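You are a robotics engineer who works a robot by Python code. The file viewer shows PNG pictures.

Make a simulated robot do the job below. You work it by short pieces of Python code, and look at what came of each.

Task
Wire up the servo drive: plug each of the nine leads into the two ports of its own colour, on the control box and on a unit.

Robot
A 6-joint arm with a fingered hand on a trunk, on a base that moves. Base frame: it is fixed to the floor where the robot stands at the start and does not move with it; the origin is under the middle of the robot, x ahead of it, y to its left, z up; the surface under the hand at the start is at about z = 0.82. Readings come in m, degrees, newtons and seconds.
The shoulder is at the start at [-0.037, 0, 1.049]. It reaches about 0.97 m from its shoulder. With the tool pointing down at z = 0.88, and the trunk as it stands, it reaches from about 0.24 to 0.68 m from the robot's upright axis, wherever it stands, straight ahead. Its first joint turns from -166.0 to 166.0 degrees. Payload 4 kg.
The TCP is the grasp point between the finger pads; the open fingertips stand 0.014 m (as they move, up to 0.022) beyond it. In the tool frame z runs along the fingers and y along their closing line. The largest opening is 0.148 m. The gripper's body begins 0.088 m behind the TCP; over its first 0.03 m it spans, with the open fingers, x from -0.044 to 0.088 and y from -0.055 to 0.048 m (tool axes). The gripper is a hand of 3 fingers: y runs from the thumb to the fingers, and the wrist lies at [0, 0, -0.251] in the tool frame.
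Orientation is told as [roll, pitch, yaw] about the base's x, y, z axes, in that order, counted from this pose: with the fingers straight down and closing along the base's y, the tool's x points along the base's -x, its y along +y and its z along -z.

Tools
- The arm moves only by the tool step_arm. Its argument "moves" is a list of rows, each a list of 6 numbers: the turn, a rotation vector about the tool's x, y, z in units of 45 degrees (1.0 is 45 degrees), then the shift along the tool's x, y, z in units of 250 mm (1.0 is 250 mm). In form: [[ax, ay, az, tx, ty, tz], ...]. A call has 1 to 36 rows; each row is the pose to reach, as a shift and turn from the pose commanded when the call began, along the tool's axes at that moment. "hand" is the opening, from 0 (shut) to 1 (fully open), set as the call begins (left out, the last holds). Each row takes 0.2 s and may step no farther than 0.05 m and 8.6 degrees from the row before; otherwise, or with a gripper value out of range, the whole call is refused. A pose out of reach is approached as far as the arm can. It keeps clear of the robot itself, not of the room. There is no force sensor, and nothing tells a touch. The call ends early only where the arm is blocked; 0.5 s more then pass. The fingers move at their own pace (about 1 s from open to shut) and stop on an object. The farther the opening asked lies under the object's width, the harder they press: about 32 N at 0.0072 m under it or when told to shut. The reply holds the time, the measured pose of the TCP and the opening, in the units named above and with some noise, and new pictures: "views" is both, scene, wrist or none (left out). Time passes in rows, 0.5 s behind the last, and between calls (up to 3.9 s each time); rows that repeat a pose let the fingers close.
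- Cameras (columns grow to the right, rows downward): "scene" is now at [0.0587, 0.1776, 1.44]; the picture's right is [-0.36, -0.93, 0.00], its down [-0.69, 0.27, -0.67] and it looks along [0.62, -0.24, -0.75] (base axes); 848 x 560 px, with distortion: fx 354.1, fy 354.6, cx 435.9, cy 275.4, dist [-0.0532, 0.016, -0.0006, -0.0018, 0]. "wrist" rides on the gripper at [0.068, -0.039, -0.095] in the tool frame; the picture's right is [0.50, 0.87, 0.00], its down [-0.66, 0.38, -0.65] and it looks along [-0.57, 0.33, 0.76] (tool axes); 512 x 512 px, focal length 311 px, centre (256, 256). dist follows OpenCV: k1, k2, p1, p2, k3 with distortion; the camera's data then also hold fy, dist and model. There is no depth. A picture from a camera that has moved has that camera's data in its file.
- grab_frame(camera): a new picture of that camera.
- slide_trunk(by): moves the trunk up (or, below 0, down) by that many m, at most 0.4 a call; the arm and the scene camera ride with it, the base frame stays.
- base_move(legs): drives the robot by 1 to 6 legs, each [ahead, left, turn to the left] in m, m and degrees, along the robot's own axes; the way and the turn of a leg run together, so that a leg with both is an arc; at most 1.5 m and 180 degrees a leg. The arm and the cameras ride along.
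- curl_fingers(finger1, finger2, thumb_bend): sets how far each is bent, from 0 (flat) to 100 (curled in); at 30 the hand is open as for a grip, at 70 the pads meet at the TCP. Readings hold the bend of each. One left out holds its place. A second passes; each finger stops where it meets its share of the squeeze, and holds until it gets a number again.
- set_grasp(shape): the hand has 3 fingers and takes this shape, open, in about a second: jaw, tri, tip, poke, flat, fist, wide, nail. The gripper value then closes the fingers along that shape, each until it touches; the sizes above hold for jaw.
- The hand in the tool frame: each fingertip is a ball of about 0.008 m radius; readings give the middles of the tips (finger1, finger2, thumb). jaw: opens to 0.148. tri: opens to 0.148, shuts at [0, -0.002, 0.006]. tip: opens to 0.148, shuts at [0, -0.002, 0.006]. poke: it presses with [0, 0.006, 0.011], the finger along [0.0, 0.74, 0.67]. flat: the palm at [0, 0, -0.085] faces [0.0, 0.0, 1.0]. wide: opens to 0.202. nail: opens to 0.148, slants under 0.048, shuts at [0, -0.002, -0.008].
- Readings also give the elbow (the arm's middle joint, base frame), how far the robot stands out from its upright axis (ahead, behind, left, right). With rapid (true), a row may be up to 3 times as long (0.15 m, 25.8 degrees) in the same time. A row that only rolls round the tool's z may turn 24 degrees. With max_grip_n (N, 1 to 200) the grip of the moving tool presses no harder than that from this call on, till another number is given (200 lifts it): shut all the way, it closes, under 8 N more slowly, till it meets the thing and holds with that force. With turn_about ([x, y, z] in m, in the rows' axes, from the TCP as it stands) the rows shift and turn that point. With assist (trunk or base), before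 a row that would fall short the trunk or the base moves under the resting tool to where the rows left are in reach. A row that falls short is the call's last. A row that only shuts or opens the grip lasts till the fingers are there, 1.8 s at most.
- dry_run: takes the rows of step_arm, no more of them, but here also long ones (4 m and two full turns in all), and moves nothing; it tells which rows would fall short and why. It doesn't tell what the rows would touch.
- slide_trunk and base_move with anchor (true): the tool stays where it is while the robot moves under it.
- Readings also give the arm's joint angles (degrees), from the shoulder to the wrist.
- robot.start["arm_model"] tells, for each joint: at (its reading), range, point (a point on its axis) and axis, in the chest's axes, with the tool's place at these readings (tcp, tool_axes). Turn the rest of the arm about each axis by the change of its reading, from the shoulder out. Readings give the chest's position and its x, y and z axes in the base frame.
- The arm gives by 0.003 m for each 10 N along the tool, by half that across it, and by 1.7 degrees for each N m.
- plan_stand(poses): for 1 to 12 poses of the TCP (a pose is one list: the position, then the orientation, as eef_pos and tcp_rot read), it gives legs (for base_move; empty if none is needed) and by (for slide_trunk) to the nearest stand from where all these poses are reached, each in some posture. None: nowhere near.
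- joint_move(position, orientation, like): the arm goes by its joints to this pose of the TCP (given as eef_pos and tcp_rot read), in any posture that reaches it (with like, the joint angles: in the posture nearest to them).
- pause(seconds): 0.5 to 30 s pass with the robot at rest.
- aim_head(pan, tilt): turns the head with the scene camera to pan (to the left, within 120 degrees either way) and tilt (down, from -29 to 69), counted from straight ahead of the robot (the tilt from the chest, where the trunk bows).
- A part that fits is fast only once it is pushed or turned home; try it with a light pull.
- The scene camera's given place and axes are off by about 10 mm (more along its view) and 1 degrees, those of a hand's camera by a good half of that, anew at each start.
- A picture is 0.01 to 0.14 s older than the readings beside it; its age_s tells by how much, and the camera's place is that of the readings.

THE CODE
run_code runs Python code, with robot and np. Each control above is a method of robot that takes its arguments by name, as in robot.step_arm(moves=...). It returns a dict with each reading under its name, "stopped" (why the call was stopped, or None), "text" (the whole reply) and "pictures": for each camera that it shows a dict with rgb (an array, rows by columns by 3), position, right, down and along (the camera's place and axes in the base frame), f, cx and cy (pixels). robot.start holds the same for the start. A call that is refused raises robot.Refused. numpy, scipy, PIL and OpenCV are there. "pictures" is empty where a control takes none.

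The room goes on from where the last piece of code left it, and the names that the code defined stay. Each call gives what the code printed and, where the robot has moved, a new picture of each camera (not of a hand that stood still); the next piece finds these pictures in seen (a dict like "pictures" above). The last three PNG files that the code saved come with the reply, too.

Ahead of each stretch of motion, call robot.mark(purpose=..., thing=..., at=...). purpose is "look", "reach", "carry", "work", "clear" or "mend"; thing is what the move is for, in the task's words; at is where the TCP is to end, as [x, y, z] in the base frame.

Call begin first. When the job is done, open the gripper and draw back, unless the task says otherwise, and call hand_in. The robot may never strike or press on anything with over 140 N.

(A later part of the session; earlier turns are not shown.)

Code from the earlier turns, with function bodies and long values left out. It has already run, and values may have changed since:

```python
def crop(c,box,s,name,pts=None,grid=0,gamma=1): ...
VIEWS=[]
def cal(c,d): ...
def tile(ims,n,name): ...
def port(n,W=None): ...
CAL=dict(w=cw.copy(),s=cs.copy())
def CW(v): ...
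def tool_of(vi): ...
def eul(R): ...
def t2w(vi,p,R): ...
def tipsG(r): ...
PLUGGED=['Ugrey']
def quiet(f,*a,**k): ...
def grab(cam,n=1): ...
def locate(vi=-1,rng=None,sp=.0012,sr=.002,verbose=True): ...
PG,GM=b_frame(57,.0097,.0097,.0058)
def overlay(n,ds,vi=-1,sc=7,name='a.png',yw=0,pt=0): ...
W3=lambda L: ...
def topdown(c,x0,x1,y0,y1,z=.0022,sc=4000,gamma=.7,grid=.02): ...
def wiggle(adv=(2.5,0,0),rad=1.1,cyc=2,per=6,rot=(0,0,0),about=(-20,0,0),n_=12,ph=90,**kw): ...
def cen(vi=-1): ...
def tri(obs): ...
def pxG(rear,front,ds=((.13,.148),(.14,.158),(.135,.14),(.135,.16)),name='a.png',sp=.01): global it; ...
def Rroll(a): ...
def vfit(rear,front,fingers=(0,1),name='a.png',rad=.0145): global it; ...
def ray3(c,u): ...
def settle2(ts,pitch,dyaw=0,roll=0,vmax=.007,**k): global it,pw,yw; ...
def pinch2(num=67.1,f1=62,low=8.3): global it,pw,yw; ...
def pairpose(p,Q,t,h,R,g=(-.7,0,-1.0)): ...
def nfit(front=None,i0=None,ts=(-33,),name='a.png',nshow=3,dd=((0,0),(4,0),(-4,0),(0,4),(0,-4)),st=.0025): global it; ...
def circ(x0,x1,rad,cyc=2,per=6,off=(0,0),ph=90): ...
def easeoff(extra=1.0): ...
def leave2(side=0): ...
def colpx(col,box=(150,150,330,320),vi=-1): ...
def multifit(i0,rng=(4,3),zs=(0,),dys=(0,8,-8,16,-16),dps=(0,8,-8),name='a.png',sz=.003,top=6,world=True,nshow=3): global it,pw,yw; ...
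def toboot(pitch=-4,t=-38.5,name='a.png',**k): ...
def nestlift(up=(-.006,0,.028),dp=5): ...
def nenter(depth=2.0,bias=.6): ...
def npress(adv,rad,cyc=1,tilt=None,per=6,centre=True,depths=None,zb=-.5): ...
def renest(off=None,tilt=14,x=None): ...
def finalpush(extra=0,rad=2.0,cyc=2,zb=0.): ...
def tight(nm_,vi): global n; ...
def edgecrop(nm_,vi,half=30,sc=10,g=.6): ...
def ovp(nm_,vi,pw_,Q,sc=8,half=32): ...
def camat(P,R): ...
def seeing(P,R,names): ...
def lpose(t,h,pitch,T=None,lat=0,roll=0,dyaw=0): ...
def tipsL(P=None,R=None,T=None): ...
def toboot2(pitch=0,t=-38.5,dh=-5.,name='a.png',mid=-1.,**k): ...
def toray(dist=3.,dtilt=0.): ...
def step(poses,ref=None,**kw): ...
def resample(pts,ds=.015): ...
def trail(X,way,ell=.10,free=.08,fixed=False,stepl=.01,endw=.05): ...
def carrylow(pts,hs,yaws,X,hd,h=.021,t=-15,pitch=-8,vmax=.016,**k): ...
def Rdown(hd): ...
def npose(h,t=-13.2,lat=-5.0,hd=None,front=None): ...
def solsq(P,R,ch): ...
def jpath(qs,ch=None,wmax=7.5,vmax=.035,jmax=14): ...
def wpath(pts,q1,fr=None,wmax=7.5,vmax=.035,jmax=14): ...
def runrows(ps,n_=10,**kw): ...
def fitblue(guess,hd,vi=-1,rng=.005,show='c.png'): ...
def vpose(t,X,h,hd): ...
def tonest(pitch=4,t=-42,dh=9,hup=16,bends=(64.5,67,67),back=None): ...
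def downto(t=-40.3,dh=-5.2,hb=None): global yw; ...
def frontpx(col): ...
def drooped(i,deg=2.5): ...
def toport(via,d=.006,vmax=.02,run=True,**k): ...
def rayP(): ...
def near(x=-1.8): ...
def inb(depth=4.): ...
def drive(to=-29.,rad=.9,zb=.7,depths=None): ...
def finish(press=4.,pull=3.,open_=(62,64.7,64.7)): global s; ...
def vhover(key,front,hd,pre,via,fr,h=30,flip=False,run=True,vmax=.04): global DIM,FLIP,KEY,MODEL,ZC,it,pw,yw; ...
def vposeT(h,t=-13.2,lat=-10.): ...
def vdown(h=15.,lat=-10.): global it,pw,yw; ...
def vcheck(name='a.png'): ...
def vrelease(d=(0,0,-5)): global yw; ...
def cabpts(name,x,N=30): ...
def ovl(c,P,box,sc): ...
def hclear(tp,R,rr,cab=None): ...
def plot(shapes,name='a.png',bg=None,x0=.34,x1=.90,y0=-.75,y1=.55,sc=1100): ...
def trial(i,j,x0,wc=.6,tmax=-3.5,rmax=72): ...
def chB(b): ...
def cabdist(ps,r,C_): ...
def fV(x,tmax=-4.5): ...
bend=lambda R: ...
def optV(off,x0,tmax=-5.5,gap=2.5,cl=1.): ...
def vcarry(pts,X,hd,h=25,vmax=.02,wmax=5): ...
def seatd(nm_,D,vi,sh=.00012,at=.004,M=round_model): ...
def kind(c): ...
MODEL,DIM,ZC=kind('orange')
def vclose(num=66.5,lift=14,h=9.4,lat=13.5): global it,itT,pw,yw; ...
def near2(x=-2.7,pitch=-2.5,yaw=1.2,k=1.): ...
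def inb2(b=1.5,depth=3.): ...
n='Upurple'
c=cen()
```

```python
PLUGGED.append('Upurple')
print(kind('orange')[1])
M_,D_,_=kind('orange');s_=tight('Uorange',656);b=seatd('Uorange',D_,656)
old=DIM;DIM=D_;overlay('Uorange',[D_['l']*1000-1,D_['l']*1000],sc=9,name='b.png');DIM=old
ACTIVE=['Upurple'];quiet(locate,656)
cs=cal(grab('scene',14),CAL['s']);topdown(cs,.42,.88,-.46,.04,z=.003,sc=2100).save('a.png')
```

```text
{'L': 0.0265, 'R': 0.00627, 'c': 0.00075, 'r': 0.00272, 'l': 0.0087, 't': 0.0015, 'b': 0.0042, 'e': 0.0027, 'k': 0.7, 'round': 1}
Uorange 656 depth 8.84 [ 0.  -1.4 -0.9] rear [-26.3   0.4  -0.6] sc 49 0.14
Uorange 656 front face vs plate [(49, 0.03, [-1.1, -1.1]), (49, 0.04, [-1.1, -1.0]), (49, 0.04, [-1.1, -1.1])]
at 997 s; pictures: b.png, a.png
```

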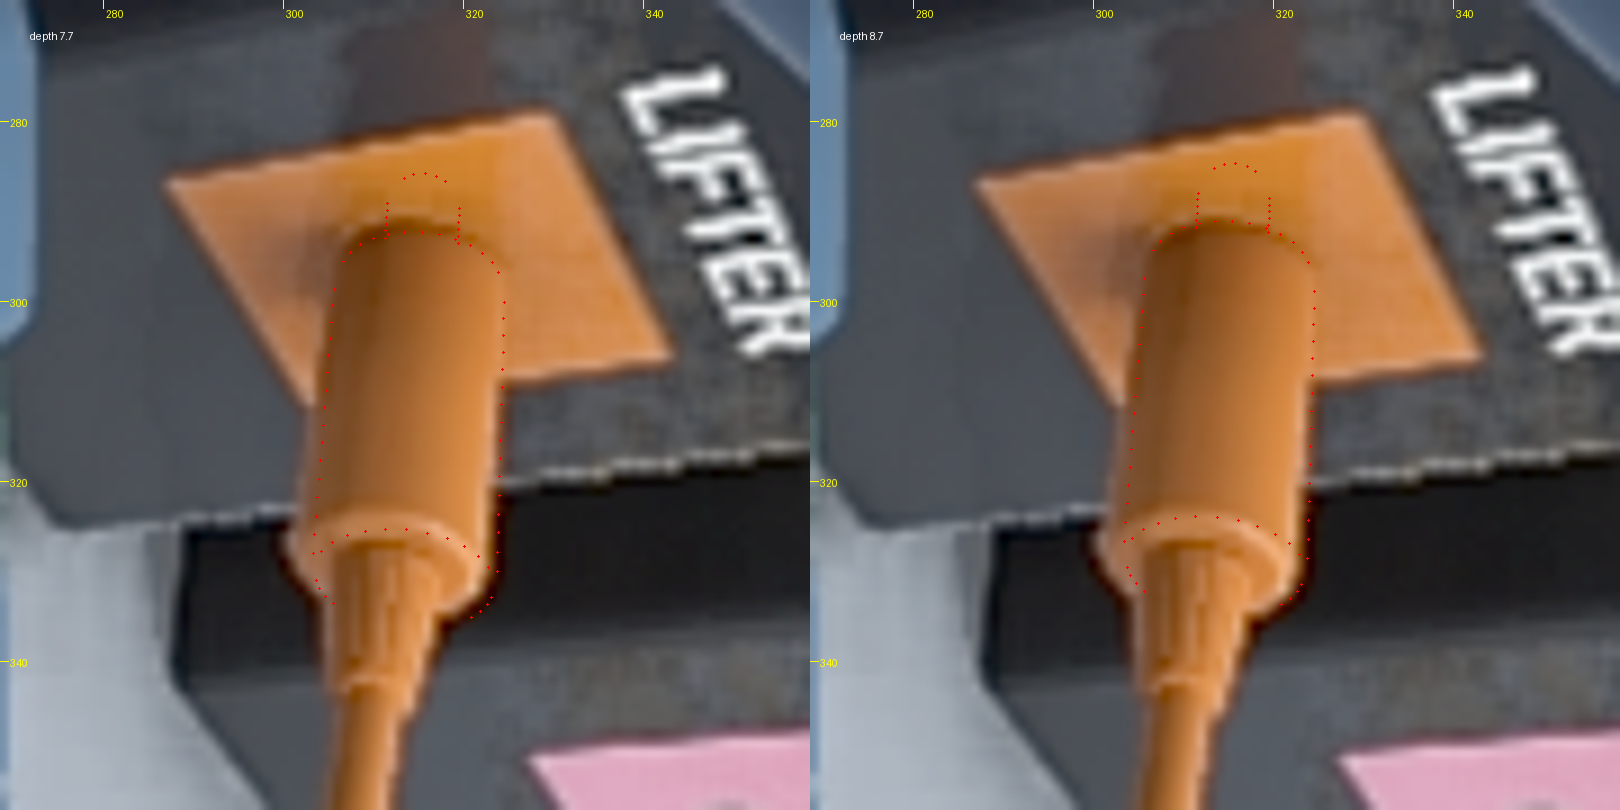

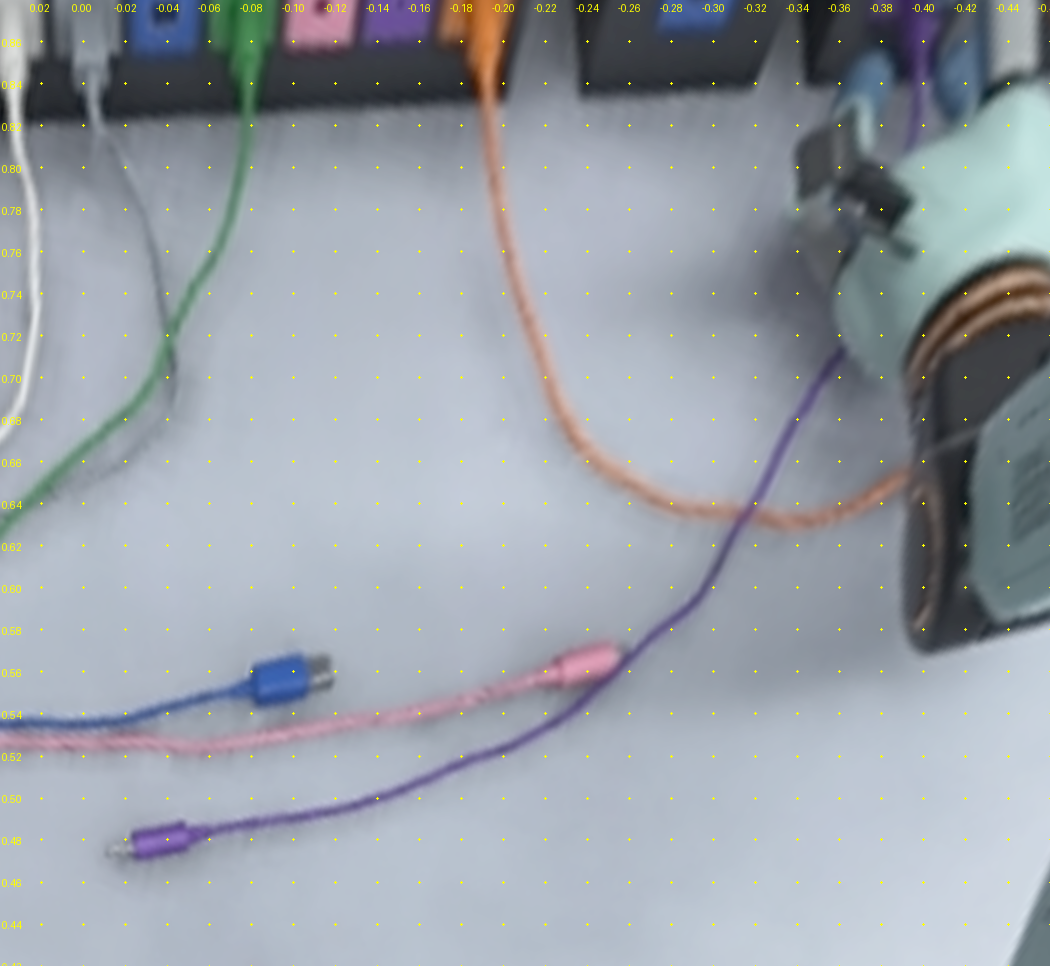

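```python
for i in range(0,150):
    r=VIEWS[i]['r']
    try:
        tp,tR=tool_of(i) if False else t2w(i,np.zeros(3),np.eye(3))
        P=tp+tR@PG;a=eul(tR@GM.T)
        print(i,round(r.get('time',0)),r.get('shape'),r.get('bend'),(P*1000).round(0).tolist(),a.round(0).tolist())
    except Exception as ex: print(i,'-',ex)
```

```text
66.0] [743.0, -278.0, 829.0] [-9.0, 20.0, -89.0]
42 0 fingers [100.0, 62.0, 66.0] [743.0, -277.0, 833.0] [-8.0, 20.0, -88.0]
43 0 fingers [93.0, 61.0, 64.0] [745.0, -282.0, 885.0] [1.0, 22.0, -65.0]
44 0 fingers [100.0, 61.0, 37.0] [781.0, -279.0, 852.0] [-1.0, 22.0, -66.0]
45 0 fingers [100.0, 62.0, 37.0] [767.0, -279.0, 833.0] [-0.0, 22.0, -72.0]
46 0 fingers [100.0, 67.0, 37.0] [767.0, -279.0, 833.0] [-0.0, 22.0, -72.0]
47 0 fingers [100.0, 67.0, 37.0] [779.0, -8.0, 870.0] [7.0, 22.0, 2.0]
48 0 fingers [100.0, 67.0, 37.0] [792.0, -6.0, 871.0] [4.0, 20.0, -5.0]
49 0 fingers [100.0, 67.0, 37.0] [801.0, -7.0, 871.0] [3.0, 20.0, -5.0]
50 0 fingers [100.0, 72.0, 37.0] [801.0, -8.0, 871.0] [3.0, 19.0, -5.0]
51 0 fingers [100.0, 71.0, 37.0] [804.0, -9.0, 870.0] [18.0, 20.0, 1.0]
52 0 fingers [100.0, 72.0, 37.0] [805.0, -9.0, 868.0] [18.0, 20.0, 1.0]
53 0 fingers [100.0, 72.0, 37.0] [811.0, -10.0, 868.0] [18.0, 20.0, 1.0]
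54 0 fingers [100.0, 63.0, 36.0] [812.0, -10.0, 867.0] [18.0, 20.0, 1.0]
55 0 jaw [71.0, 71.0, 68.0] [755.0, -8.0, 919.0] [1.0, 22.0, -2.0]
56 0 fingers [90.0, 61.0, 69.0] [755.0, -7.0, 919.0] [1.0, 22.0, -2.0]
57 0 fingers [100.0, 61.0, 70.0] [779.0, -5.0, 865.0] [-2.0, 22.0, 9.0]
58 0 fingers [100.0, 71.0, 70.0] [781.0, -5.0, 866.0] [-2.0, 22.0, 9.0]
59 0 fingers [100.0, 71.0, 34.0] [785.0, -6.0, 867.0] [-2.0, 22.0, 9.0]
60 0 fingers [100.0, 71.0, 34.0] [789.0, -8.0, 867.0] [-2.0, 22.0, 9.0]
61 0 fingers [100.0, 71.0, 34.0] [789.0, -8.0, 868.0] [-2.0, 22.0, 10.0]
62 0 fingers [100.0, 71.0, 34.0] [790.0, -9.0, 868.0] [-2.0, 23.0, 10.0]
63 0 fingers [100.0, 71.0, 34.0] [792.0, -10.0, 868.0] [-2.0, 23.0, 17.0]
64 0 fingers [100.0, 71.0, 34.0] [788.0, -9.0, 867.0] [-2.0, 22.0, 16.0]
65 0 fingers [100.0, 71.0, 34.0] [790.0, -9.0, 867.0] [-2.0, 22.0, 16.0]
66 0 fingers [100.0, 71.0, 34.0] [791.0, -9.0, 868.0] [-2.0, 22.0, 16.0]
67 0 fingers [100.0, 72.0, 34.0] [792.0, -12.0, 867.0] [-2.0, 22.0, 17.0]
68 0 fingers [100.0, 71.0, 34.0] [794.0, -10.0, 871.0] [-2.0, 22.0, 16.0]
69 0 fingers [100.0, 71.0, 34.0] [796.0, -9.0, 872.0] [-2.0, 22.0, 17.0]
70 0 fingers [100.0, 71.0, 34.0] [797.0, -9.0, 872.0] [-2.0, 23.0, 17.0]
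71 0 fingers [100.0, 71.0, 70.0] [789.0, -9.0, 868.0] [-2.0, 22.0, 16.0]
72 0 fingers [100.0, 71.0, 70.0] [786.0, -7.0, 866.0] [-2.0, 22.0, 16.0]
73 0 fingers [100.0, 71.0, 34.0] [796.0, -8.0, 871.0] [-2.0, 23.0, 16.0]
74 0 fingers [100.0, 61.0, 70.0] [789.0, -7.0, 869.0] [-2.0, 22.0, 16.0]
75 0 fingers [100.0, 61.0, 70.0] [714.0, -155.0, 859.0] [-2.0, 22.0, -73.0]
76 0 fingers [100.0, 61.0, 70.0] [708.0, -170.0, 832.0] [-4.0, 22.0, -80.0]
77 0 fingers [100.0, 79.0, 34.0] [708.0, -170.0, 832.0] [-4.0, 22.0, -80.0]
78 0 fingers [100.0, 72.0, 70.0] [711.0, -170.0, 848.0] [-4.0, 22.0, -80.0]
79 0 fingers [100.0, 67.0, 70.0] [711.0, -170.0, 848.0] [-4.0, 22.0, -80.0]
80 0 fingers [100.0, 62.0, 70.0] [709.0, -178.0, 831.0] [-5.0, 22.0, -71.0]
81 0 fingers [100.0, 64.0, 70.0] [709.0, -178.0, 831.0] [-5.0, 22.0, -71.0]
82 0 fingers [100.0, 66.0, 70.0] [781.0, 104.0, 869.0] [-3.0, 22.0, 6.0]
83 0 fingers [100.0, 62.0, 70.0] [781.0, 104.0, 869.0] [-3.0, 22.0, 6.0]
84 0 fingers [100.0, 61.0, 70.0] [723.0, -98.0, 858.0] [-2.0, 22.0, -50.0]
85 0 fingers [100.0, 61.0, 70.0] [731.0, -112.0, 833.0] [-5.0, 22.0, -50.0]
86 0 fingers [100.0, 64.0, 34.0] [729.0, -111.0, 833.0] [-5.0, 22.0, -50.0]
87 0 fingers [100.0, 64.0, 34.0] [731.0, -112.0, 853.0] [-5.0, 22.0, -50.0]
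88 0 fingers [100.0, 64.0, 34.0] [783.0, 104.0, 868.0] [-6.0, 22.0, -3.0]
89 0 fingers [100.0, 64.0, 34.0] [786.0, 103.0, 871.0] [-7.0, 25.0, -6.0]
90 0 fingers [100.0, 63.0, 34.0] [793.0, 104.0, 872.0] [-7.0, 25.0, -7.0]
91 0 fingers [100.0, 63.0, 34.0] [795.0, 104.0, 870.0] [-7.0, 25.0, -6.0]
92 0 fingers [100.0, 60.0, 34.0] [796.0, 104.0, 870.0] [-7.0, 25.0, -6.0]
93 0 fingers [100.0, 61.0, 34.0] [777.0, 97.0, 858.0] [-2.0, 22.0, 15.0]
94 0 fingers [100.0, 61.0, 34.0] [780.0, 93.0, 855.0] [-2.0, 22.0, 15.0]
95 0 fingers [100.0, 74.0, 34.0] [780.0, 93.0, 855.0] [-2.0, 22.0, 15.0]
96 0 fingers [100.0, 64.0, 34.0] [780.0, 93.0, 855.0] [-2.0, 22.0, 15.0]
97 0 fingers [100.0, 64.0, 34.0] [778.0, 90.0, 858.0] [-2.0, 22.0, 15.0]
98 0 fingers [100.0, 64.0, 34.0] [777.0, 90.0, 859.0] [-2.0, 22.0, 15.0]
99 0 fingers [100.0, 70.0, 34.0] [777.0, 89.0, 859.0] [-2.0, 22.0, 15.0]
100 0 fingers [100.0, 72.0, 34.0] [777.0, 89.0, 859.0] [-2.0, 22.0, 15.0]
101 0 fingers [100.0, 72.0, 34.0] [782.0, 94.0, 861.0] [-2.0, 22.0, 3.0]
102 0 fingers [100.0, 62.0, 34.0] [782.0, 94.0, 861.0] [-2.0, 22.0, 3.0]
103 0 fingers [100.0, 61.0, 34.0] [789.0, 100.0, 862.0] [-2.0, 22.0, 5.0]
104 0 fingers [100.0, 61.0, 34.0] [785.0, 89.0, 834.0] [-4.0, 28.0, 28.0]
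105 0 fingers [100.0, 61.0, 34.0] [787.0, 90.0, 834.0] [-4.0, 28.0, 28.0]
106 0 fingers [100.0, 65.0, 34.0] [787.0, 90.0, 835.0] [-4.0, 28.0, 28.0]
107 0 fingers [100.0, 65.0, 34.0] [779.0, 103.0, 867.0] [-4.0, 24.0, -5.0]
108 0 fingers [100.0, 65.0, 34.0] [783.0, 102.0, 871.0] [-4.0, 23.0, -1.0]
109 0 fingers [100.0, 65.0, 34.0] [795.0, 102.0, 873.0] [-4.0, 23.0, -1.0]
110 0 fingers [100.0, 62.0, 34.0] [796.0, 103.0, 873.0] [-5.0, 23.0, -1.0]
111 0 fingers [100.0, 62.0, 34.0] [773.0, 93.0, 862.0] [-2.0, 22.0, 5.0]
112 0 fingers [100.0, 66.0, 34.0] [773.0, 93.0, 861.0] [-2.0, 22.0, 5.0]
113 0 fingers [100.0, 69.0, 34.0] [773.0, 93.0, 861.0] [-2.0, 22.0, 5.0]
114 0 fingers [100.0, 71.0, 34.0] [772.0, 93.0, 862.0] [-2.0, 22.0, 5.0]
115 0 fingers [100.0, 70.0, 33.0] [773.0, 93.0, 861.0] [-2.0, 22.0, 5.0]
116 0 fingers [100.0, 70.0, 33.0] [779.0, 93.0, 861.0] [-2.0, 22.0, 5.0]
117 0 fingers [100.0, 72.0, 33.0] [779.0, 93.0, 861.0] [-2.0, 22.0, 5.0]
118 0 fingers [100.0, 69.0, 33.0] [779.0, 93.0, 861.0] [-2.0, 22.0, 5.0]
119 0 fingers [100.0, 69.0, 33.0] [779.0, 93.0, 863.0] [-2.0, 22.0, 5.0]
120 0 fingers [100.0, 72.0, 33.0] [779.0, 93.0, 863.0] [-2.0, 22.0, 5.0]
121 0 fingers [100.0, 73.0, 33.0] [779.0, 91.0, 856.0] [-2.0, 22.0, 5.0]
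122 0 fingers [100.0, 61.0, 33.0] [779.0, 91.0, 856.0] [-2.0, 22.0, 5.0]
123 0 fingers [100.0, 61.0, 33.0] [763.0, 97.0, 900.0] [-2.0, 22.0, 5.0]
124 0 fingers [71.0, 61.0, 69.0] [763.0, 97.0, 900.0] [-2.0, 22.0, 5.0]
125 0 fingers [61.0, 61.0, 67.0] [783.0, 88.0, 889.0] [-23.0, 45.0, 50.0]
126 0 fingers [61.0, 61.0, 65.0] [783.0, 88.0, 889.0] [-23.0, 45.0, 50.0]
127 0 fingers [93.0, 61.0, 68.0] [783.0, 88.0, 889.0] [-23.0, 45.0, 50.0]
128 0 fingers [99.0, 61.0, 68.0] [783.0, 88.0, 888.0] [-23.0, 45.0, 50.0]
129 0 fingers [100.0, 61.0, 68.0] [783.0, 88.0, 889.0] [-23.0, 45.0, 50.0]
130 0 fingers [100.0, 61.0, 75.0] [783.0, 88.0, 889.0] [-23.0, 45.0, 50.0]
131 0 fingers [78.0, 61.0, 73.0] [783.0, 88.0, 889.0] [-23.0, 45.0, 50.0]
132 0 fingers [71.0, 61.0, 72.0] [783.0, 88.0, 889.0] [-23.0, 45.0, 50.0]
133 0 fingers [61.0, 61.0, 72.0] [734.0, 90.0, 922.0] [-22.0, 46.0, 50.0]
134 0 nail [31.0, 31.0, 32.0] [734.0, 90.0, 921.0] [-22.0, 46.0, 50.0]
135 0 nail [74.0, 74.0, 62.0] [735.0, 90.0, 922.0] [-22.0, 46.0, 50.0]
136 0 fingers [61.0, 61.0, 64.0] [735.0, 90.0, 922.0] [-22.0, 46.0, 50.0]
137 0 fingers [61.0, 61.0, 64.0] [786.0, 91.0, 885.0] [-30.0, 38.0, 45.0]
138 0 fingers [61.0, 61.0, 64.0] [786.0, 92.0, 861.0] [-35.0, 34.0, 43.0]
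139 0 fingers [61.0, 61.0, 64.0] [786.0, 93.0, 860.0] [-30.0, 39.0, 46.0]
140 0 fingers [68.0, 66.0, 64.0] [786.0, 93.0, 859.0] [-30.0, 39.0, 46.0]
141 0 fingers [68.0, 66.0, 64.0] [759.0, 93.0, 828.0] [-28.0, 41.0, 46.0]
142 0 fingers [62.0, 61.0, 64.0] [759.0, 93.0, 828.0] [-28.0, 41.0, 46.0]
143 0 fingers [61.0, 61.0, 64.0] [758.0, 91.0, 828.0] [-36.0, 32.0, 47.0]
144 0 fingers [61.0, 61.0, 64.0] [759.0, 88.0, 827.0] [-33.0, 35.0, 55.0]
145 0 fingers [67.0, 67.0, 63.0] [759.0, 88.0, 828.0] [-33.0, 36.0, 55.0]
146 0 fingers [64.0, 64.0, 63.0] [758.0, 88.0, 827.0] [-33.0, 36.0, 55.0]
147 0 fingers [65.0, 65.0, 63.0] [759.0, 89.0, 826.0] [-31.0, 38.0, 59.0]
148 0 fingers [67.0, 66.0, 63.0] [758.0, 89.0, 828.0] [-31.0, 38.0, 59.0]
149 0 fingers [67.0, 67.0, 63.0] [777.0, 97.0, 866.0] [-31.0, 38.0, 38.0]
at 997 s; pictures: none, as the robot has not moved
```

```python
out=[]
for i in range(150,430):
    r=VIEWS[i]['r']
    tp,tR=t2w(i,np.zeros(3),np.eye(3));P=tp+tR@PG;a=eul(tR@GM.T)
    out.append('%d %s %s %s'%(i,[int(b) for b in r.get('bend')],[int(x) for x in (P*1000).round(0)],[int(x) for x in a.round(0)]))
print('\n'.join(o.replace(' ','').replace('[',' ').replace(']','') for o in out))
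print(port('Ugrey'),port('Cgrey'))
```

```text
5 0,0,69
187 61,69,69 675,414,834 0,0,69
188 61,65,64 675,412,836 0,0,69
189 61,65,64 677,413,839 0,0,66
190 61,65,65 677,414,845 0,-1,66
191 61,65,65 677,414,845 0,-1,66
192 61,65,65 679,412,832 0,0,66
193 61,69,64 679,412,831 0,0,66
194 61,70,64 769,326,871 0,0,2
195 61,70,64 776,324,868 0,0,2
196 61,70,64 780,324,866 0,0,2
197 67,68,68 781,324,866 0,0,2
198 67,68,68 783,323,868 0,0,2
199 67,68,68 767,345,853 0,0,6
200 61,65,65 767,345,853 0,0,6
201 61,65,65 773,336,835 0,0,8
202 61,67,67 773,336,835 0,0,8
203 61,67,67 770,326,869 0,-2,-1
204 61,67,67 777,327,870 0,-2,-1
205 60,63,62 778,327,870 0,-2,-1
206 60,63,62 765,324,848 0,0,3
207 60,69,70 765,324,849 0,0,3
208 60,69,70 766,324,859 0,0,3
209 60,69,70 768,325,858 0,0,3
210 64,69,69 768,325,858 0,0,3
211 63,69,70 767,325,858 0,0,3
212 64,69,69 770,326,860 0,0,3
213 65,69,68 773,325,861 0,0,3
214 66,68,70 782,326,861 0,0,3
215 65,68,69 782,326,861 0,0,3
216 61,63,62 783,326,860 0,0,3
217 61,63,63 769,325,863 0,0,3
218 66,70,68 769,324,862 0,0,3
219 65,68,70 772,326,861 0,0,3
220 67,70,67 776,327,862 0,0,3
221 66,69,70 778,327,862 0,0,3
222 66,68,70 777,326,863 0,0,3
223 61,65,65 777,326,863 0,0,3
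224 61,65,65 713,-283,849 0,0,-103
225 61,65,65 708,-286,833 0,0,-98
226 61,67,67 708,-286,833 0,0,-98
227 61,67,67 706,-283,858 0,0,-98
228 61,68,67 793,32,872 -12,0,0
229 61,69,67 797,33,872 -12,0,0
230 59,66,64 796,33,872 -12,0,0
231 59,66,64 778,38,863 -3,0,11
232 62,65,65 778,38,862 -3,0,11
233 62,66,65 788,26,839 -19,9,4
234 62,63,65 789,21,835 -8,8,10
235 62,72,69 791,21,833 -8,8,10
236 62,72,69 736,-28,875 0,0,41
237 61,65,65 736,-28,875 0,0,41
238 62,67,67 736,-28,875 0,0,41
239 62,70,67 765,-1,833 0,10,34
240 62,69,67 768,-8,831 0,21,34
241 62,69,66 713,18,830 8,16,23
242 62,67,67 750,47,846 0,0,36
243 62,65,65 750,47,846 0,0,36
244 62,65,65 748,47,832 0,0,63
245 62,65,66 753,53,832 0,0,68
246 62,65,65 755,58,832 0,0,70
247 62,65,65 755,59,846 0,0,70
248 63,64,64 755,58,847 0,0,70
249 63,64,64 762,67,833 0,0,63
250 63,67,69 762,66,833 0,0,63
251 63,66,69 762,67,832 0,0,63
252 63,67,69 790,32,869 -12,0,3
253 62,65,65 790,32,868 -12,0,3
254 62,65,65 740,47,846 0,0,58
255 62,65,65 748,48,833 0,0,60
256 62,68,64 748,48,832 0,0,60
257 62,68,64 746,46,832 0,0,60
258 62,68,66 746,46,832 0,0,60
259 62,68,67 736,42,842 0,0,18
260 62,68,67 788,29,872 -10,-2,-5
261 62,68,67 793,30,869 -10,-2,-5
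262 62,68,67 796,32,870 -10,-2,-5
263 62,68,67 797,30,871 -10,-2,-5
264 62,68,67 798,31,871 -10,-2,-5
265 62,68,66 798,31,871 -10,-2,-5
266 65,69,69 799,31,871 -10,-2,-5
267 65,68,68 718,-47,840 9,20,43
268 65,70,68 680,-138,831 9,20,57
269 65,69,68 725,-54,851 0,0,77
270 62,65,65 725,-54,851 0,0,77
271 62,67,67 725,-54,851 0,0,77
272 62,68,67 734,-60,831 6,12,70
273 62,67,67 736,-56,832 6,12,70
274 62,68,69 735,-54,831 6,12,71
275 62,69,69 735,-22,851 0,18,74
276 61,65,65 735,-22,850 0,18,74
277 61,65,65 745,-18,833 0,22,70
278 61,68,68 745,-18,833 0,22,70
279 61,68,67 701,-56,845 0,8,3
280 61,68,67 728,-43,844 0,8,18
281 61,68,67 701,-52,839 0,8,15
282 61,66,67 702,-51,833 0,8,15
283 61,67,67 704,-54,842 0,8,-28
284 61,67,67 703,-55,850 0,8,-28
285 62,63,63 704,-55,849 0,8,-28
286 62,63,63 707,-55,845 0,13,38
287 62,63,63 709,-53,835 0,13,38
288 63,64,64 709,-53,835 0,13,38
289 63,64,64 707,-54,834 0,13,38
290 65,66,66 707,-54,833 0,13,38
291 65,66,65 708,-52,849 0,6,30
292 68,66,69 708,-52,849 0,6,30
293 64,65,69 708,-52,849 0,6,30
294 61,64,67 708,-52,849 0,6,30
295 61,63,68 788,34,868 -20,5,8
296 61,63,68 793,33,870 -20,5,8
297 61,63,68 796,33,869 -20,5,8
298 62,63,68 799,33,870 -20,5,8
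299 62,65,67 798,34,868 -20,5,8
300 67,66,68 801,34,867 -20,5,8
301 67,70,68 800,34,865 -20,-4,8
302 67,70,68 804,34,863 -21,-9,8
303 67,71,68 807,34,864 -22,-14,8
304 67,71,68 739,-11,861 3,2,-5
305 60,65,65 739,-11,860 3,2,-5
306 60,65,65 783,27,873 -18,0,5
307 60,65,65 781,26,861 -18,0,5
308 60,68,70 780,26,861 -18,0,5
309 60,69,69 782,31,862 -18,0,5
310 65,69,69 782,30,862 -18,0,5
311 65,69,68 784,31,861 -18,0,5
312 64,70,70 788,31,861 -18,0,5
313 64,69,70 795,30,861 -18,0,5
314 64,68,70 794,31,862 -18,0,5
315 61,65,64 793,32,862 -18,0,5
316 61,65,64 782,30,864 -18,0,5
317 64,68,69 783,31,864 -18,0,5
318 64,68,69 782,30,862 -14,-18,11
319 70,69,69 782,30,862 -14,-18,11
320 71,68,70 787,29,861 -14,-18,11
321 73,69,70 789,30,863 -14,-18,10
322 73,69,70 790,30,863 -14,-18,11
323 74,69,69 791,28,864 -14,-18,10
324 68,68,70 787,30,863 -14,-18,11
325 62,66,64 786,29,862 -14,-18,10
326 62,67,65 785,30,863 -14,-18,11
327 70,69,70 784,29,863 -14,-18,11
328 71,68,70 789,32,864 -14,-19,11
329 70,68,69 788,31,863 -14,-18,11
330 62,66,64 789,31,861 -14,-18,11
331 62,66,65 719,397,843 0,30,91
332 64,64,64 719,396,844 0,30,91
333 64,64,64 729,400,840 0,35,91
334 64,64,64 725,404,833 0,35,91
335 64,64,64 725,398,832 0,35,91
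336 64,64,63 727,403,832 0,35,91
337 64,64,67 727,397,832 0,35,91
338 64,64,65 725,401,832 0,35,91
339 64,63,63 726,402,838 0,35,91
340 62,65,65 726,403,838 0,35,91
341 62,65,65 727,399,837 0,12,90
342 62,65,65 725,402,834 0,16,92
343 62,68,68 725,402,834 0,16,92
344 62,67,67 644,421,854 0,14,88
345 62,64,64 644,422,854 0,14,88
346 62,64,64 726,404,846 0,22,93
347 62,64,64 724,402,833 0,22,93
348 62,64,64 724,404,835 0,22,93
349 62,65,65 724,404,835 0,22,93
350 62,65,65 725,403,833 0,22,93
351 62,68,67 724,403,833 0,22,93
352 62,68,66 725,404,831 0,22,93
353 62,68,66 718,404,848 0,22,93
354 62,68,66 622,427,851 0,21,88
355 62,65,68 622,428,842 0,23,88
356 62,67,66 624,431,841 0,23,88
357 62,64,63 624,431,841 0,23,88
358 62,64,63 627,428,837 0,-2,87
359 62,64,63 627,427,838 0,-2,87
360 65,65,64 627,427,838 0,-2,87
361 68,67,68 627,427,838 0,-2,87
362 68,67,65 629,428,860 0,-2,87
363 68,68,72 769,480,865 23,-11,-4
364 68,68,72 749,433,866 -28,-12,7
365 63,66,68 749,433,866 -28,-12,7
366 62,69,70 749,433,866 -28,-12,7
367 62,69,70 722,426,846 0,8,14
368 62,69,70 722,422,829 0,8,16
369 62,69,70 684,406,847 0,8,22
370 62,65,65 685,406,847 0,8,22
371 62,65,65 741,427,833 0,8,15
372 70,68,70 741,427,833 0,8,15
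373 70,68,70 697,410,833 0,8,24
374 68,68,68 697,410,833 0,8,24
375 68,68,68 716,416,836 0,0,21
376 62,64,64 716,416,835 0,0,21
377 62,64,64 736,426,833 0,4,17
378 62,66,67 736,426,833 0,4,17
379 62,66,66 735,426,832 0,4,17
380 62,66,66 777,418,839 0,6,27
381 62,66,66 772,416,837 0,6,27
382 63,65,65 774,417,838 0,6,27
383 63,65,65 753,408,834 0,2,21
384 65,67,67 754,408,834 0,2,21
385 65,67,67 755,408,831 0,2,21
386 69,69,70 755,408,831 0,2,21
387 69,69,69 742,413,857 2,-3,15
388 69,69,69 751,481,861 22,-9,-2
389 69,69,69 756,481,862 22,-9,-2
390 70,69,70 759,481,863 23,-14,-2
391 71,68,68 771,482,862 23,-16,-2
392 63,66,64 772,482,861 23,-16,-2
393 63,66,65 761,481,861 22,-16,-9
394 70,68,70 760,481,861 22,-16,-9
395 73,67,68 769,483,866 22,-16,-9
396 68,70,70 766,482,862 22,-16,-9
397 62,66,65 768,482,862 22,-16,-9
398 62,64,64 768,482,862 22,-16,-9
399 62,64,64 615,7,850 0,8,93
400 62,64,64 622,20,835 0,8,94
401 62,70,63 623,21,832 0,8,94
402 62,68,68 623,21,832 0,8,94
403 62,69,68 657,-3,841 0,9,53
404 62,69,68 659,-2,840 0,9,53
405 63,64,64 659,-2,841 0,9,53
406 63,65,65 646,-17,835 0,4,56
407 65,67,67 646,-17,835 0,4,56
408 65,67,67 648,-19,831 0,4,56
409 71,69,70 648,-18,832 0,4,56
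410 69,69,69 652,-14,861 0,-1,56
411 69,70,69 758,241,861 -10,-10,0
412 70,68,70 766,237,861 -10,-10,0
413 69,69,70 774,240,862 -10,-16,8
414 69,69,69 778,237,861 -10,-16,8
415 69,68,70 781,237,864 -11,-22,8
416 68,67,70 779,237,863 -11,-22,8
417 62,66,65 779,238,862 -11,-22,8
418 62,66,65 773,239,860 -10,-19,8
419 70,69,70 773,239,860 -10,-19,8
420 72,69,69 780,239,862 -10,-19,8
421 73,69,70 780,239,862 -10,-18,8
422 73,68,70 780,239,865 -10,-19,8
423 72,69,70 779,239,862 -10,-19,8
424 62,66,65 780,239,861 -10,-19,8
425 62,66,65 771,237,861 -3,-25,5
426 69,69,70 771,238,861 -3,-25,5
427 71,68,69 780,239,865 -3,-25,5
428 69,68,70 779,241,862 -3,-25,5
429 62,65,64 778,240,862 -3,-25,5
[0.8142 0.1932 0.8661] [ 0.8234 -0.0026  0.8661]
at 997 s; pictures: none, as the robot has not moved
```

```python
for i in range(0,41):
    r=VIEWS[i]['r']
    tp,tR=t2w(i,np.zeros(3),np.eye(3));P=tp+tR@PG;a=eul(tR@GM.T)
    print(i,r.get('shape'),r.get('bend'),r.get('finger_gap'),(P*1000).round(0).tolist(),a.round(0).tolist(),tipsG(r).tolist() if 'fingertips' in r else None)
```

```text
0 jaw [30.0, 30.0, 30.0] 0.1479 [401.0, 89.0, 1161.0] [0.0, 57.0, 150.0] [[47.5, -0.4, 73.1], [-19.3, -71.4, -31.0], [-19.6, 70.5, -30.3]]
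1 jaw [30.0, 30.0, 30.0] 0.1479 [570.0, 169.0, 1161.0] [0.0, 57.0, 150.0] [[47.5, -0.4, 73.1], [-19.3, -71.4, -31.0], [-19.6, 70.5, -30.3]]
2 jaw [30.0, 30.0, 30.0] 0.1479 [571.0, 168.0, 1002.0] [0.0, 57.0, 150.0] [[47.5, -0.4, 73.1], [-19.3, -71.4, -31.0], [-19.6, 70.5, -30.3]]
3 jaw [58.0, 58.0, 58.0] 0.0449 [757.0, 38.0, 882.0] [-0.0, 24.0, 90.0] [[19.2, 0.2, 29.8], [-4.9, -26.2, -9.0], [-4.9, 25.9, -8.3]]
4 fingers [92.0, 57.0, 40.0] 0.0302 [756.0, 38.0, 883.0] [-0.0, 24.0, 90.0] [[-37.8, -0.9, 7.4], [-6.1, -27.8, -10.1], [-6.3, 28.2, -8.3]]
5 fingers [100.0, 63.0, 63.0] 0.0316 [760.0, 45.0, 836.0] [0.0, 22.0, 93.0] [[-51.8, -0.6, 15.0], [-3.1, -17.4, -4.2], [-7.5, 11.8, 2.8]]
6 fingers [100.0, 63.0, 55.0] 0.0343 [760.0, 45.0, 836.0] [0.0, 22.0, 93.0] [[-51.8, -0.6, 15.0], [-3.1, -17.4, -4.2], [-12.3, 23.5, -2.3]]
7 jaw [71.0, 71.0, 46.0] 0.0607 [759.0, 44.0, 852.0] [0.0, 22.0, 93.0] [[4.1, 0.1, 14.1], [-3.3, -5.9, 3.9], [-11.0, 51.9, -22.3]]
8 fingers [94.0, 60.0, 36.0] 0.0299 [759.0, 44.0, 852.0] [0.0, 22.0, 93.0] [[-42.8, -0.1, 7.1], [-4.4, -22.9, -6.9], [-2.1, 15.8, -3.3]]
9 fingers [100.0, 60.0, 35.0] 0.0399 [750.0, 40.0, 834.0] [0.0, 22.0, 94.0] [[-51.6, -0.7, 15.4], [-4.4, -22.9, -6.9], [-2.1, 15.8, -3.3]]
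10 fingers [100.0, 61.0, 35.0] 0.04 [751.0, 40.0, 834.0] [-0.0, 22.0, 94.0] [[-51.6, -0.7, 15.4], [-3.8, -21.9, -5.9], [-1.9, 15.1, -3.7]]
11 fingers [100.0, 68.0, 36.0] 0.0397 [751.0, 40.0, 833.0] [0.0, 22.0, 94.0] [[-51.6, -0.7, 15.4], [-1.7, -10.8, -0.6], [-2.5, 15.3, -2.6]]
12 fingers [100.0, 70.0, 35.0] 0.0414 [762.0, 189.0, 870.0] [4.0, 21.0, -4.0] [[-51.6, -0.7, 15.4], [-0.7, -7.9, 0.6], [-2.3, 18.0, -5.1]]
13 fingers [100.0, 70.0, 35.0] 0.0416 [782.0, 185.0, 870.0] [18.0, 25.0, -1.0] [[-51.6, -0.7, 15.4], [-0.7, -7.9, 0.6], [-2.3, 18.0, -5.1]]
14 fingers [100.0, 70.0, 35.0] 0.0416 [788.0, 187.0, 869.0] [18.0, 25.0, -1.0] [[-51.6, -0.7, 15.4], [-0.7, -7.9, 0.6], [-2.3, 18.0, -5.1]]
15 fingers [100.0, 70.0, 35.0] 0.0418 [798.0, 185.0, 869.0] [18.0, 25.0, -1.0] [[-51.6, -0.7, 15.4], [-2.0, -8.0, 0.2], [-3.0, 19.0, -5.7]]
16 fingers [100.0, 73.0, 35.0] 0.0422 [800.0, 187.0, 870.0] [18.0, 25.0, -1.0] [[-51.6, -0.7, 15.4], [-1.0, -6.1, 7.7], [-3.0, 19.0, -5.7]]
17 fingers [100.0, 73.0, 35.0] 0.0419 [800.0, 187.0, 870.0] [18.0, 25.0, -1.0] [[-51.6, -0.7, 15.4], [-1.0, -6.1, 7.7], [-3.0, 19.0, -5.7]]
18 fingers [100.0, 63.0, 35.0] 0.0416 [800.0, 189.0, 869.0] [18.0, 25.0, -1.0] [[-51.6, -0.7, 15.4], [-3.5, -19.4, -2.8], [-2.1, 19.0, -5.8]]
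19 fingers [100.0, 63.0, 35.0] 0.0418 [774.0, 192.0, 863.0] [18.0, 25.0, -1.0] [[-51.6, -0.7, 15.4], [-2.8, -18.9, -5.2], [-2.0, 19.8, -5.3]]
20 fingers [100.0, 69.0, 65.0] 0.0307 [774.0, 192.0, 863.0] [18.0, 25.0, -1.0] [[-51.6, -0.7, 15.4], [0.2, -8.6, -0.1], [-7.0, 9.2, 5.4]]
21 fingers [100.0, 68.0, 65.0] 0.03 [779.0, 192.0, 863.0] [18.0, 25.0, -1.0] [[-51.6, -0.7, 15.4], [1.0, -10.0, 0.7], [-7.7, 7.7, 5.5]]
22 fingers [100.0, 62.0, 57.0] 0.0359 [782.0, 192.0, 861.0] [18.0, 25.0, -1.0] [[-51.6, -0.7, 15.4], [-2.7, -20.2, -5.4], [-10.0, 21.5, -2.0]]
23 fingers [100.0, 62.0, 58.0] 0.036 [791.0, 190.0, 864.0] [-11.0, 20.0, -12.0] [[-51.6, -0.7, 15.4], [-2.7, -20.2, -5.4], [-9.3, 21.4, -3.7]]
24 fingers [100.0, 66.0, 68.0] 0.036 [788.0, 193.0, 864.0] [-11.0, 20.0, -11.0] [[-51.6, -0.7, 15.4], [1.4, -16.4, 3.4], [-2.9, 8.1, 2.2]]
25 fingers [100.0, 65.0, 69.0] 0.0358 [793.0, 197.0, 864.0] [-11.0, 20.0, -12.0] [[-51.6, -0.7, 15.4], [0.7, -18.5, 1.5], [-3.5, 6.6, 2.4]]
26 fingers [100.0, 65.0, 68.0] 0.0361 [796.0, 197.0, 864.0] [-11.0, 20.0, -12.0] [[-51.6, -0.7, 15.4], [-0.2, -18.0, -0.1], [-3.5, 6.6, 2.4]]
27 fingers [100.0, 65.0, 69.0] 0.0361 [795.0, 196.0, 862.0] [-11.0, 20.0, -11.0] [[-51.6, -0.7, 15.4], [-0.5, -17.5, 1.5], [-3.5, 6.6, 2.4]]
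28 fingers [100.0, 65.0, 69.0] 0.0358 [794.0, 197.0, 863.0] [-11.0, 20.0, -11.0] [[-51.6, -0.7, 15.4], [0.2, -17.5, 1.9], [-3.5, 6.6, 2.4]]
29 fingers [100.0, 61.0, 60.0] 0.0349 [794.0, 195.0, 863.0] [-11.0, 20.0, -11.0] [[-51.6, -0.7, 15.4], [-4.4, -21.8, -7.0], [-7.6, 17.7, -0.8]]
30 fingers [100.0, 61.0, 60.0] 0.0349 [750.0, -294.0, 875.0] [-11.0, 20.0, -92.0] [[-51.6, -0.7, 15.4], [-3.2, -21.1, -6.2], [-7.6, 17.7, -0.8]]
31 fingers [100.0, 61.0, 60.0] 0.0349 [753.0, -276.0, 831.0] [-9.0, 20.0, -90.0] [[-51.6, -0.7, 15.4], [-3.4, -21.7, -6.1], [-7.6, 17.7, -0.8]]
32 fingers [100.0, 73.0, 85.0] 0.03 [755.0, -279.0, 830.0] [-9.0, 20.0, -90.0] [[-51.6, -0.7, 15.4], [-5.2, -4.2, 5.2], [-9.8, -10.9, 18.9]]
33 fingers [100.0, 64.0, 62.0] 0.0333 [755.0, -279.0, 830.0] [-9.0, 20.0, -90.0] [[-51.6, -0.7, 15.4], [-2.9, -17.4, -3.4], [-7.8, 13.8, 2.1]]
34 fingers [100.0, 63.0, 61.0] 0.0348 [819.0, -256.0, 849.0] [7.0, 17.0, -22.0] [[-51.6, -0.7, 15.4], [-4.0, -17.5, -3.8], [-8.4, 16.9, 0.7]]
35 fingers [100.0, 63.0, 61.0] 0.0347 [763.0, -253.0, 844.0] [7.0, 17.0, -21.0] [[-51.6, -0.7, 15.4], [-3.0, -19.3, -4.9], [-8.4, 16.9, 0.7]]
36 fingers [100.0, 63.0, 61.0] 0.0347 [823.0, -237.0, 845.0] [-11.0, 19.0, -2.0] [[-51.6, -0.7, 15.4], [-3.3, -18.6, -4.9], [-8.4, 16.9, 0.7]]
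37 fingers [100.0, 64.0, 61.0] 0.0347 [766.0, -252.0, 835.0] [-11.0, 20.0, -2.0] [[-51.6, -0.7, 15.4], [-2.1, -18.2, -1.3], [-8.4, 16.9, 0.7]]
38 fingers [100.0, 64.0, 61.0] 0.0347 [765.0, -281.0, 862.0] [-8.0, 20.0, -81.0] [[-51.6, -0.7, 15.4], [-3.1, -18.7, -2.3], [-8.4, 16.9, 0.7]]
39 fingers [100.0, 64.0, 61.0] 0.032 [745.0, -276.0, 828.0] [-9.0, 20.0, -89.0] [[-51.6, -0.7, 15.4], [-3.1, -18.7, -2.3], [-9.5, 14.5, 2.0]]
40 fingers [100.0, 66.0, 62.0] 0.03 [744.0, -279.0, 830.0] [-9.0, 20.0, -89.0] [[-51.6, -0.7, 15.4], [1.4, -14.1, 0.3], [-9.9, 12.6, 4.0]]
at 997 s; pictures: none, as the robot has not moved
```

```python
topdown(cs,.44,.86,-.32,.50,z=.003,sc=1700).save('a.png')
crop(CW(VIEWS[647]),(320,0,440,70),9,None,gamma=.6,grid=20).save('b.png')
```

```text
at 997 s; pictures: a.png, b.png
```

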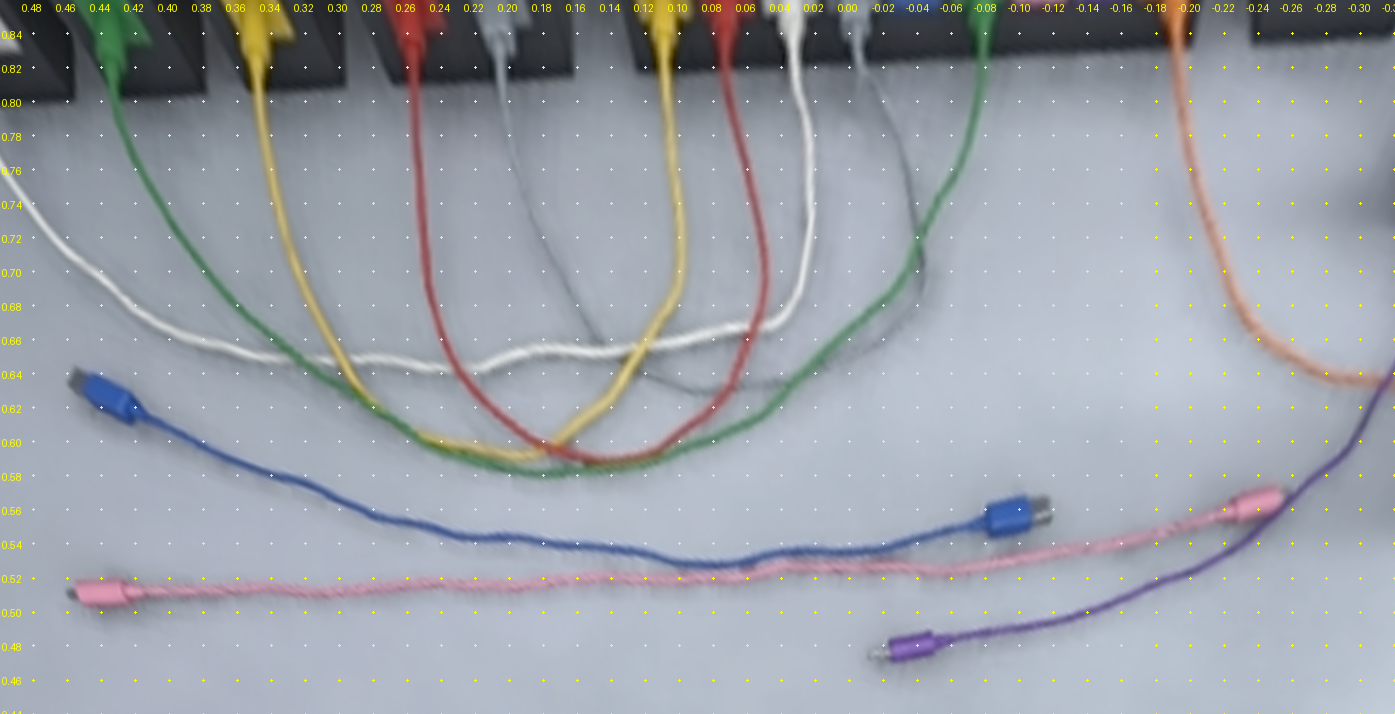

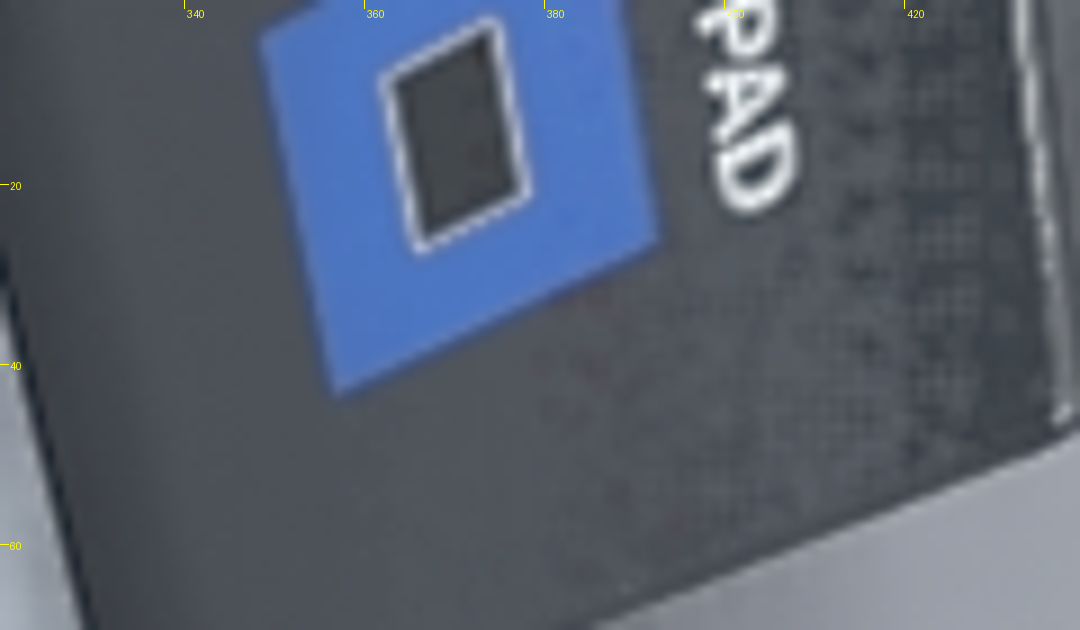

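```python
ims=[crop(CW(VIEWS[i]),(170,120,350,300),3,None,gamma=.6,grid=50) for i in (10,11,12,14,15,17,49,53,70)]
tile(ims,3,'a.png')
```

```text
at 997 s; pictures: a.png
```

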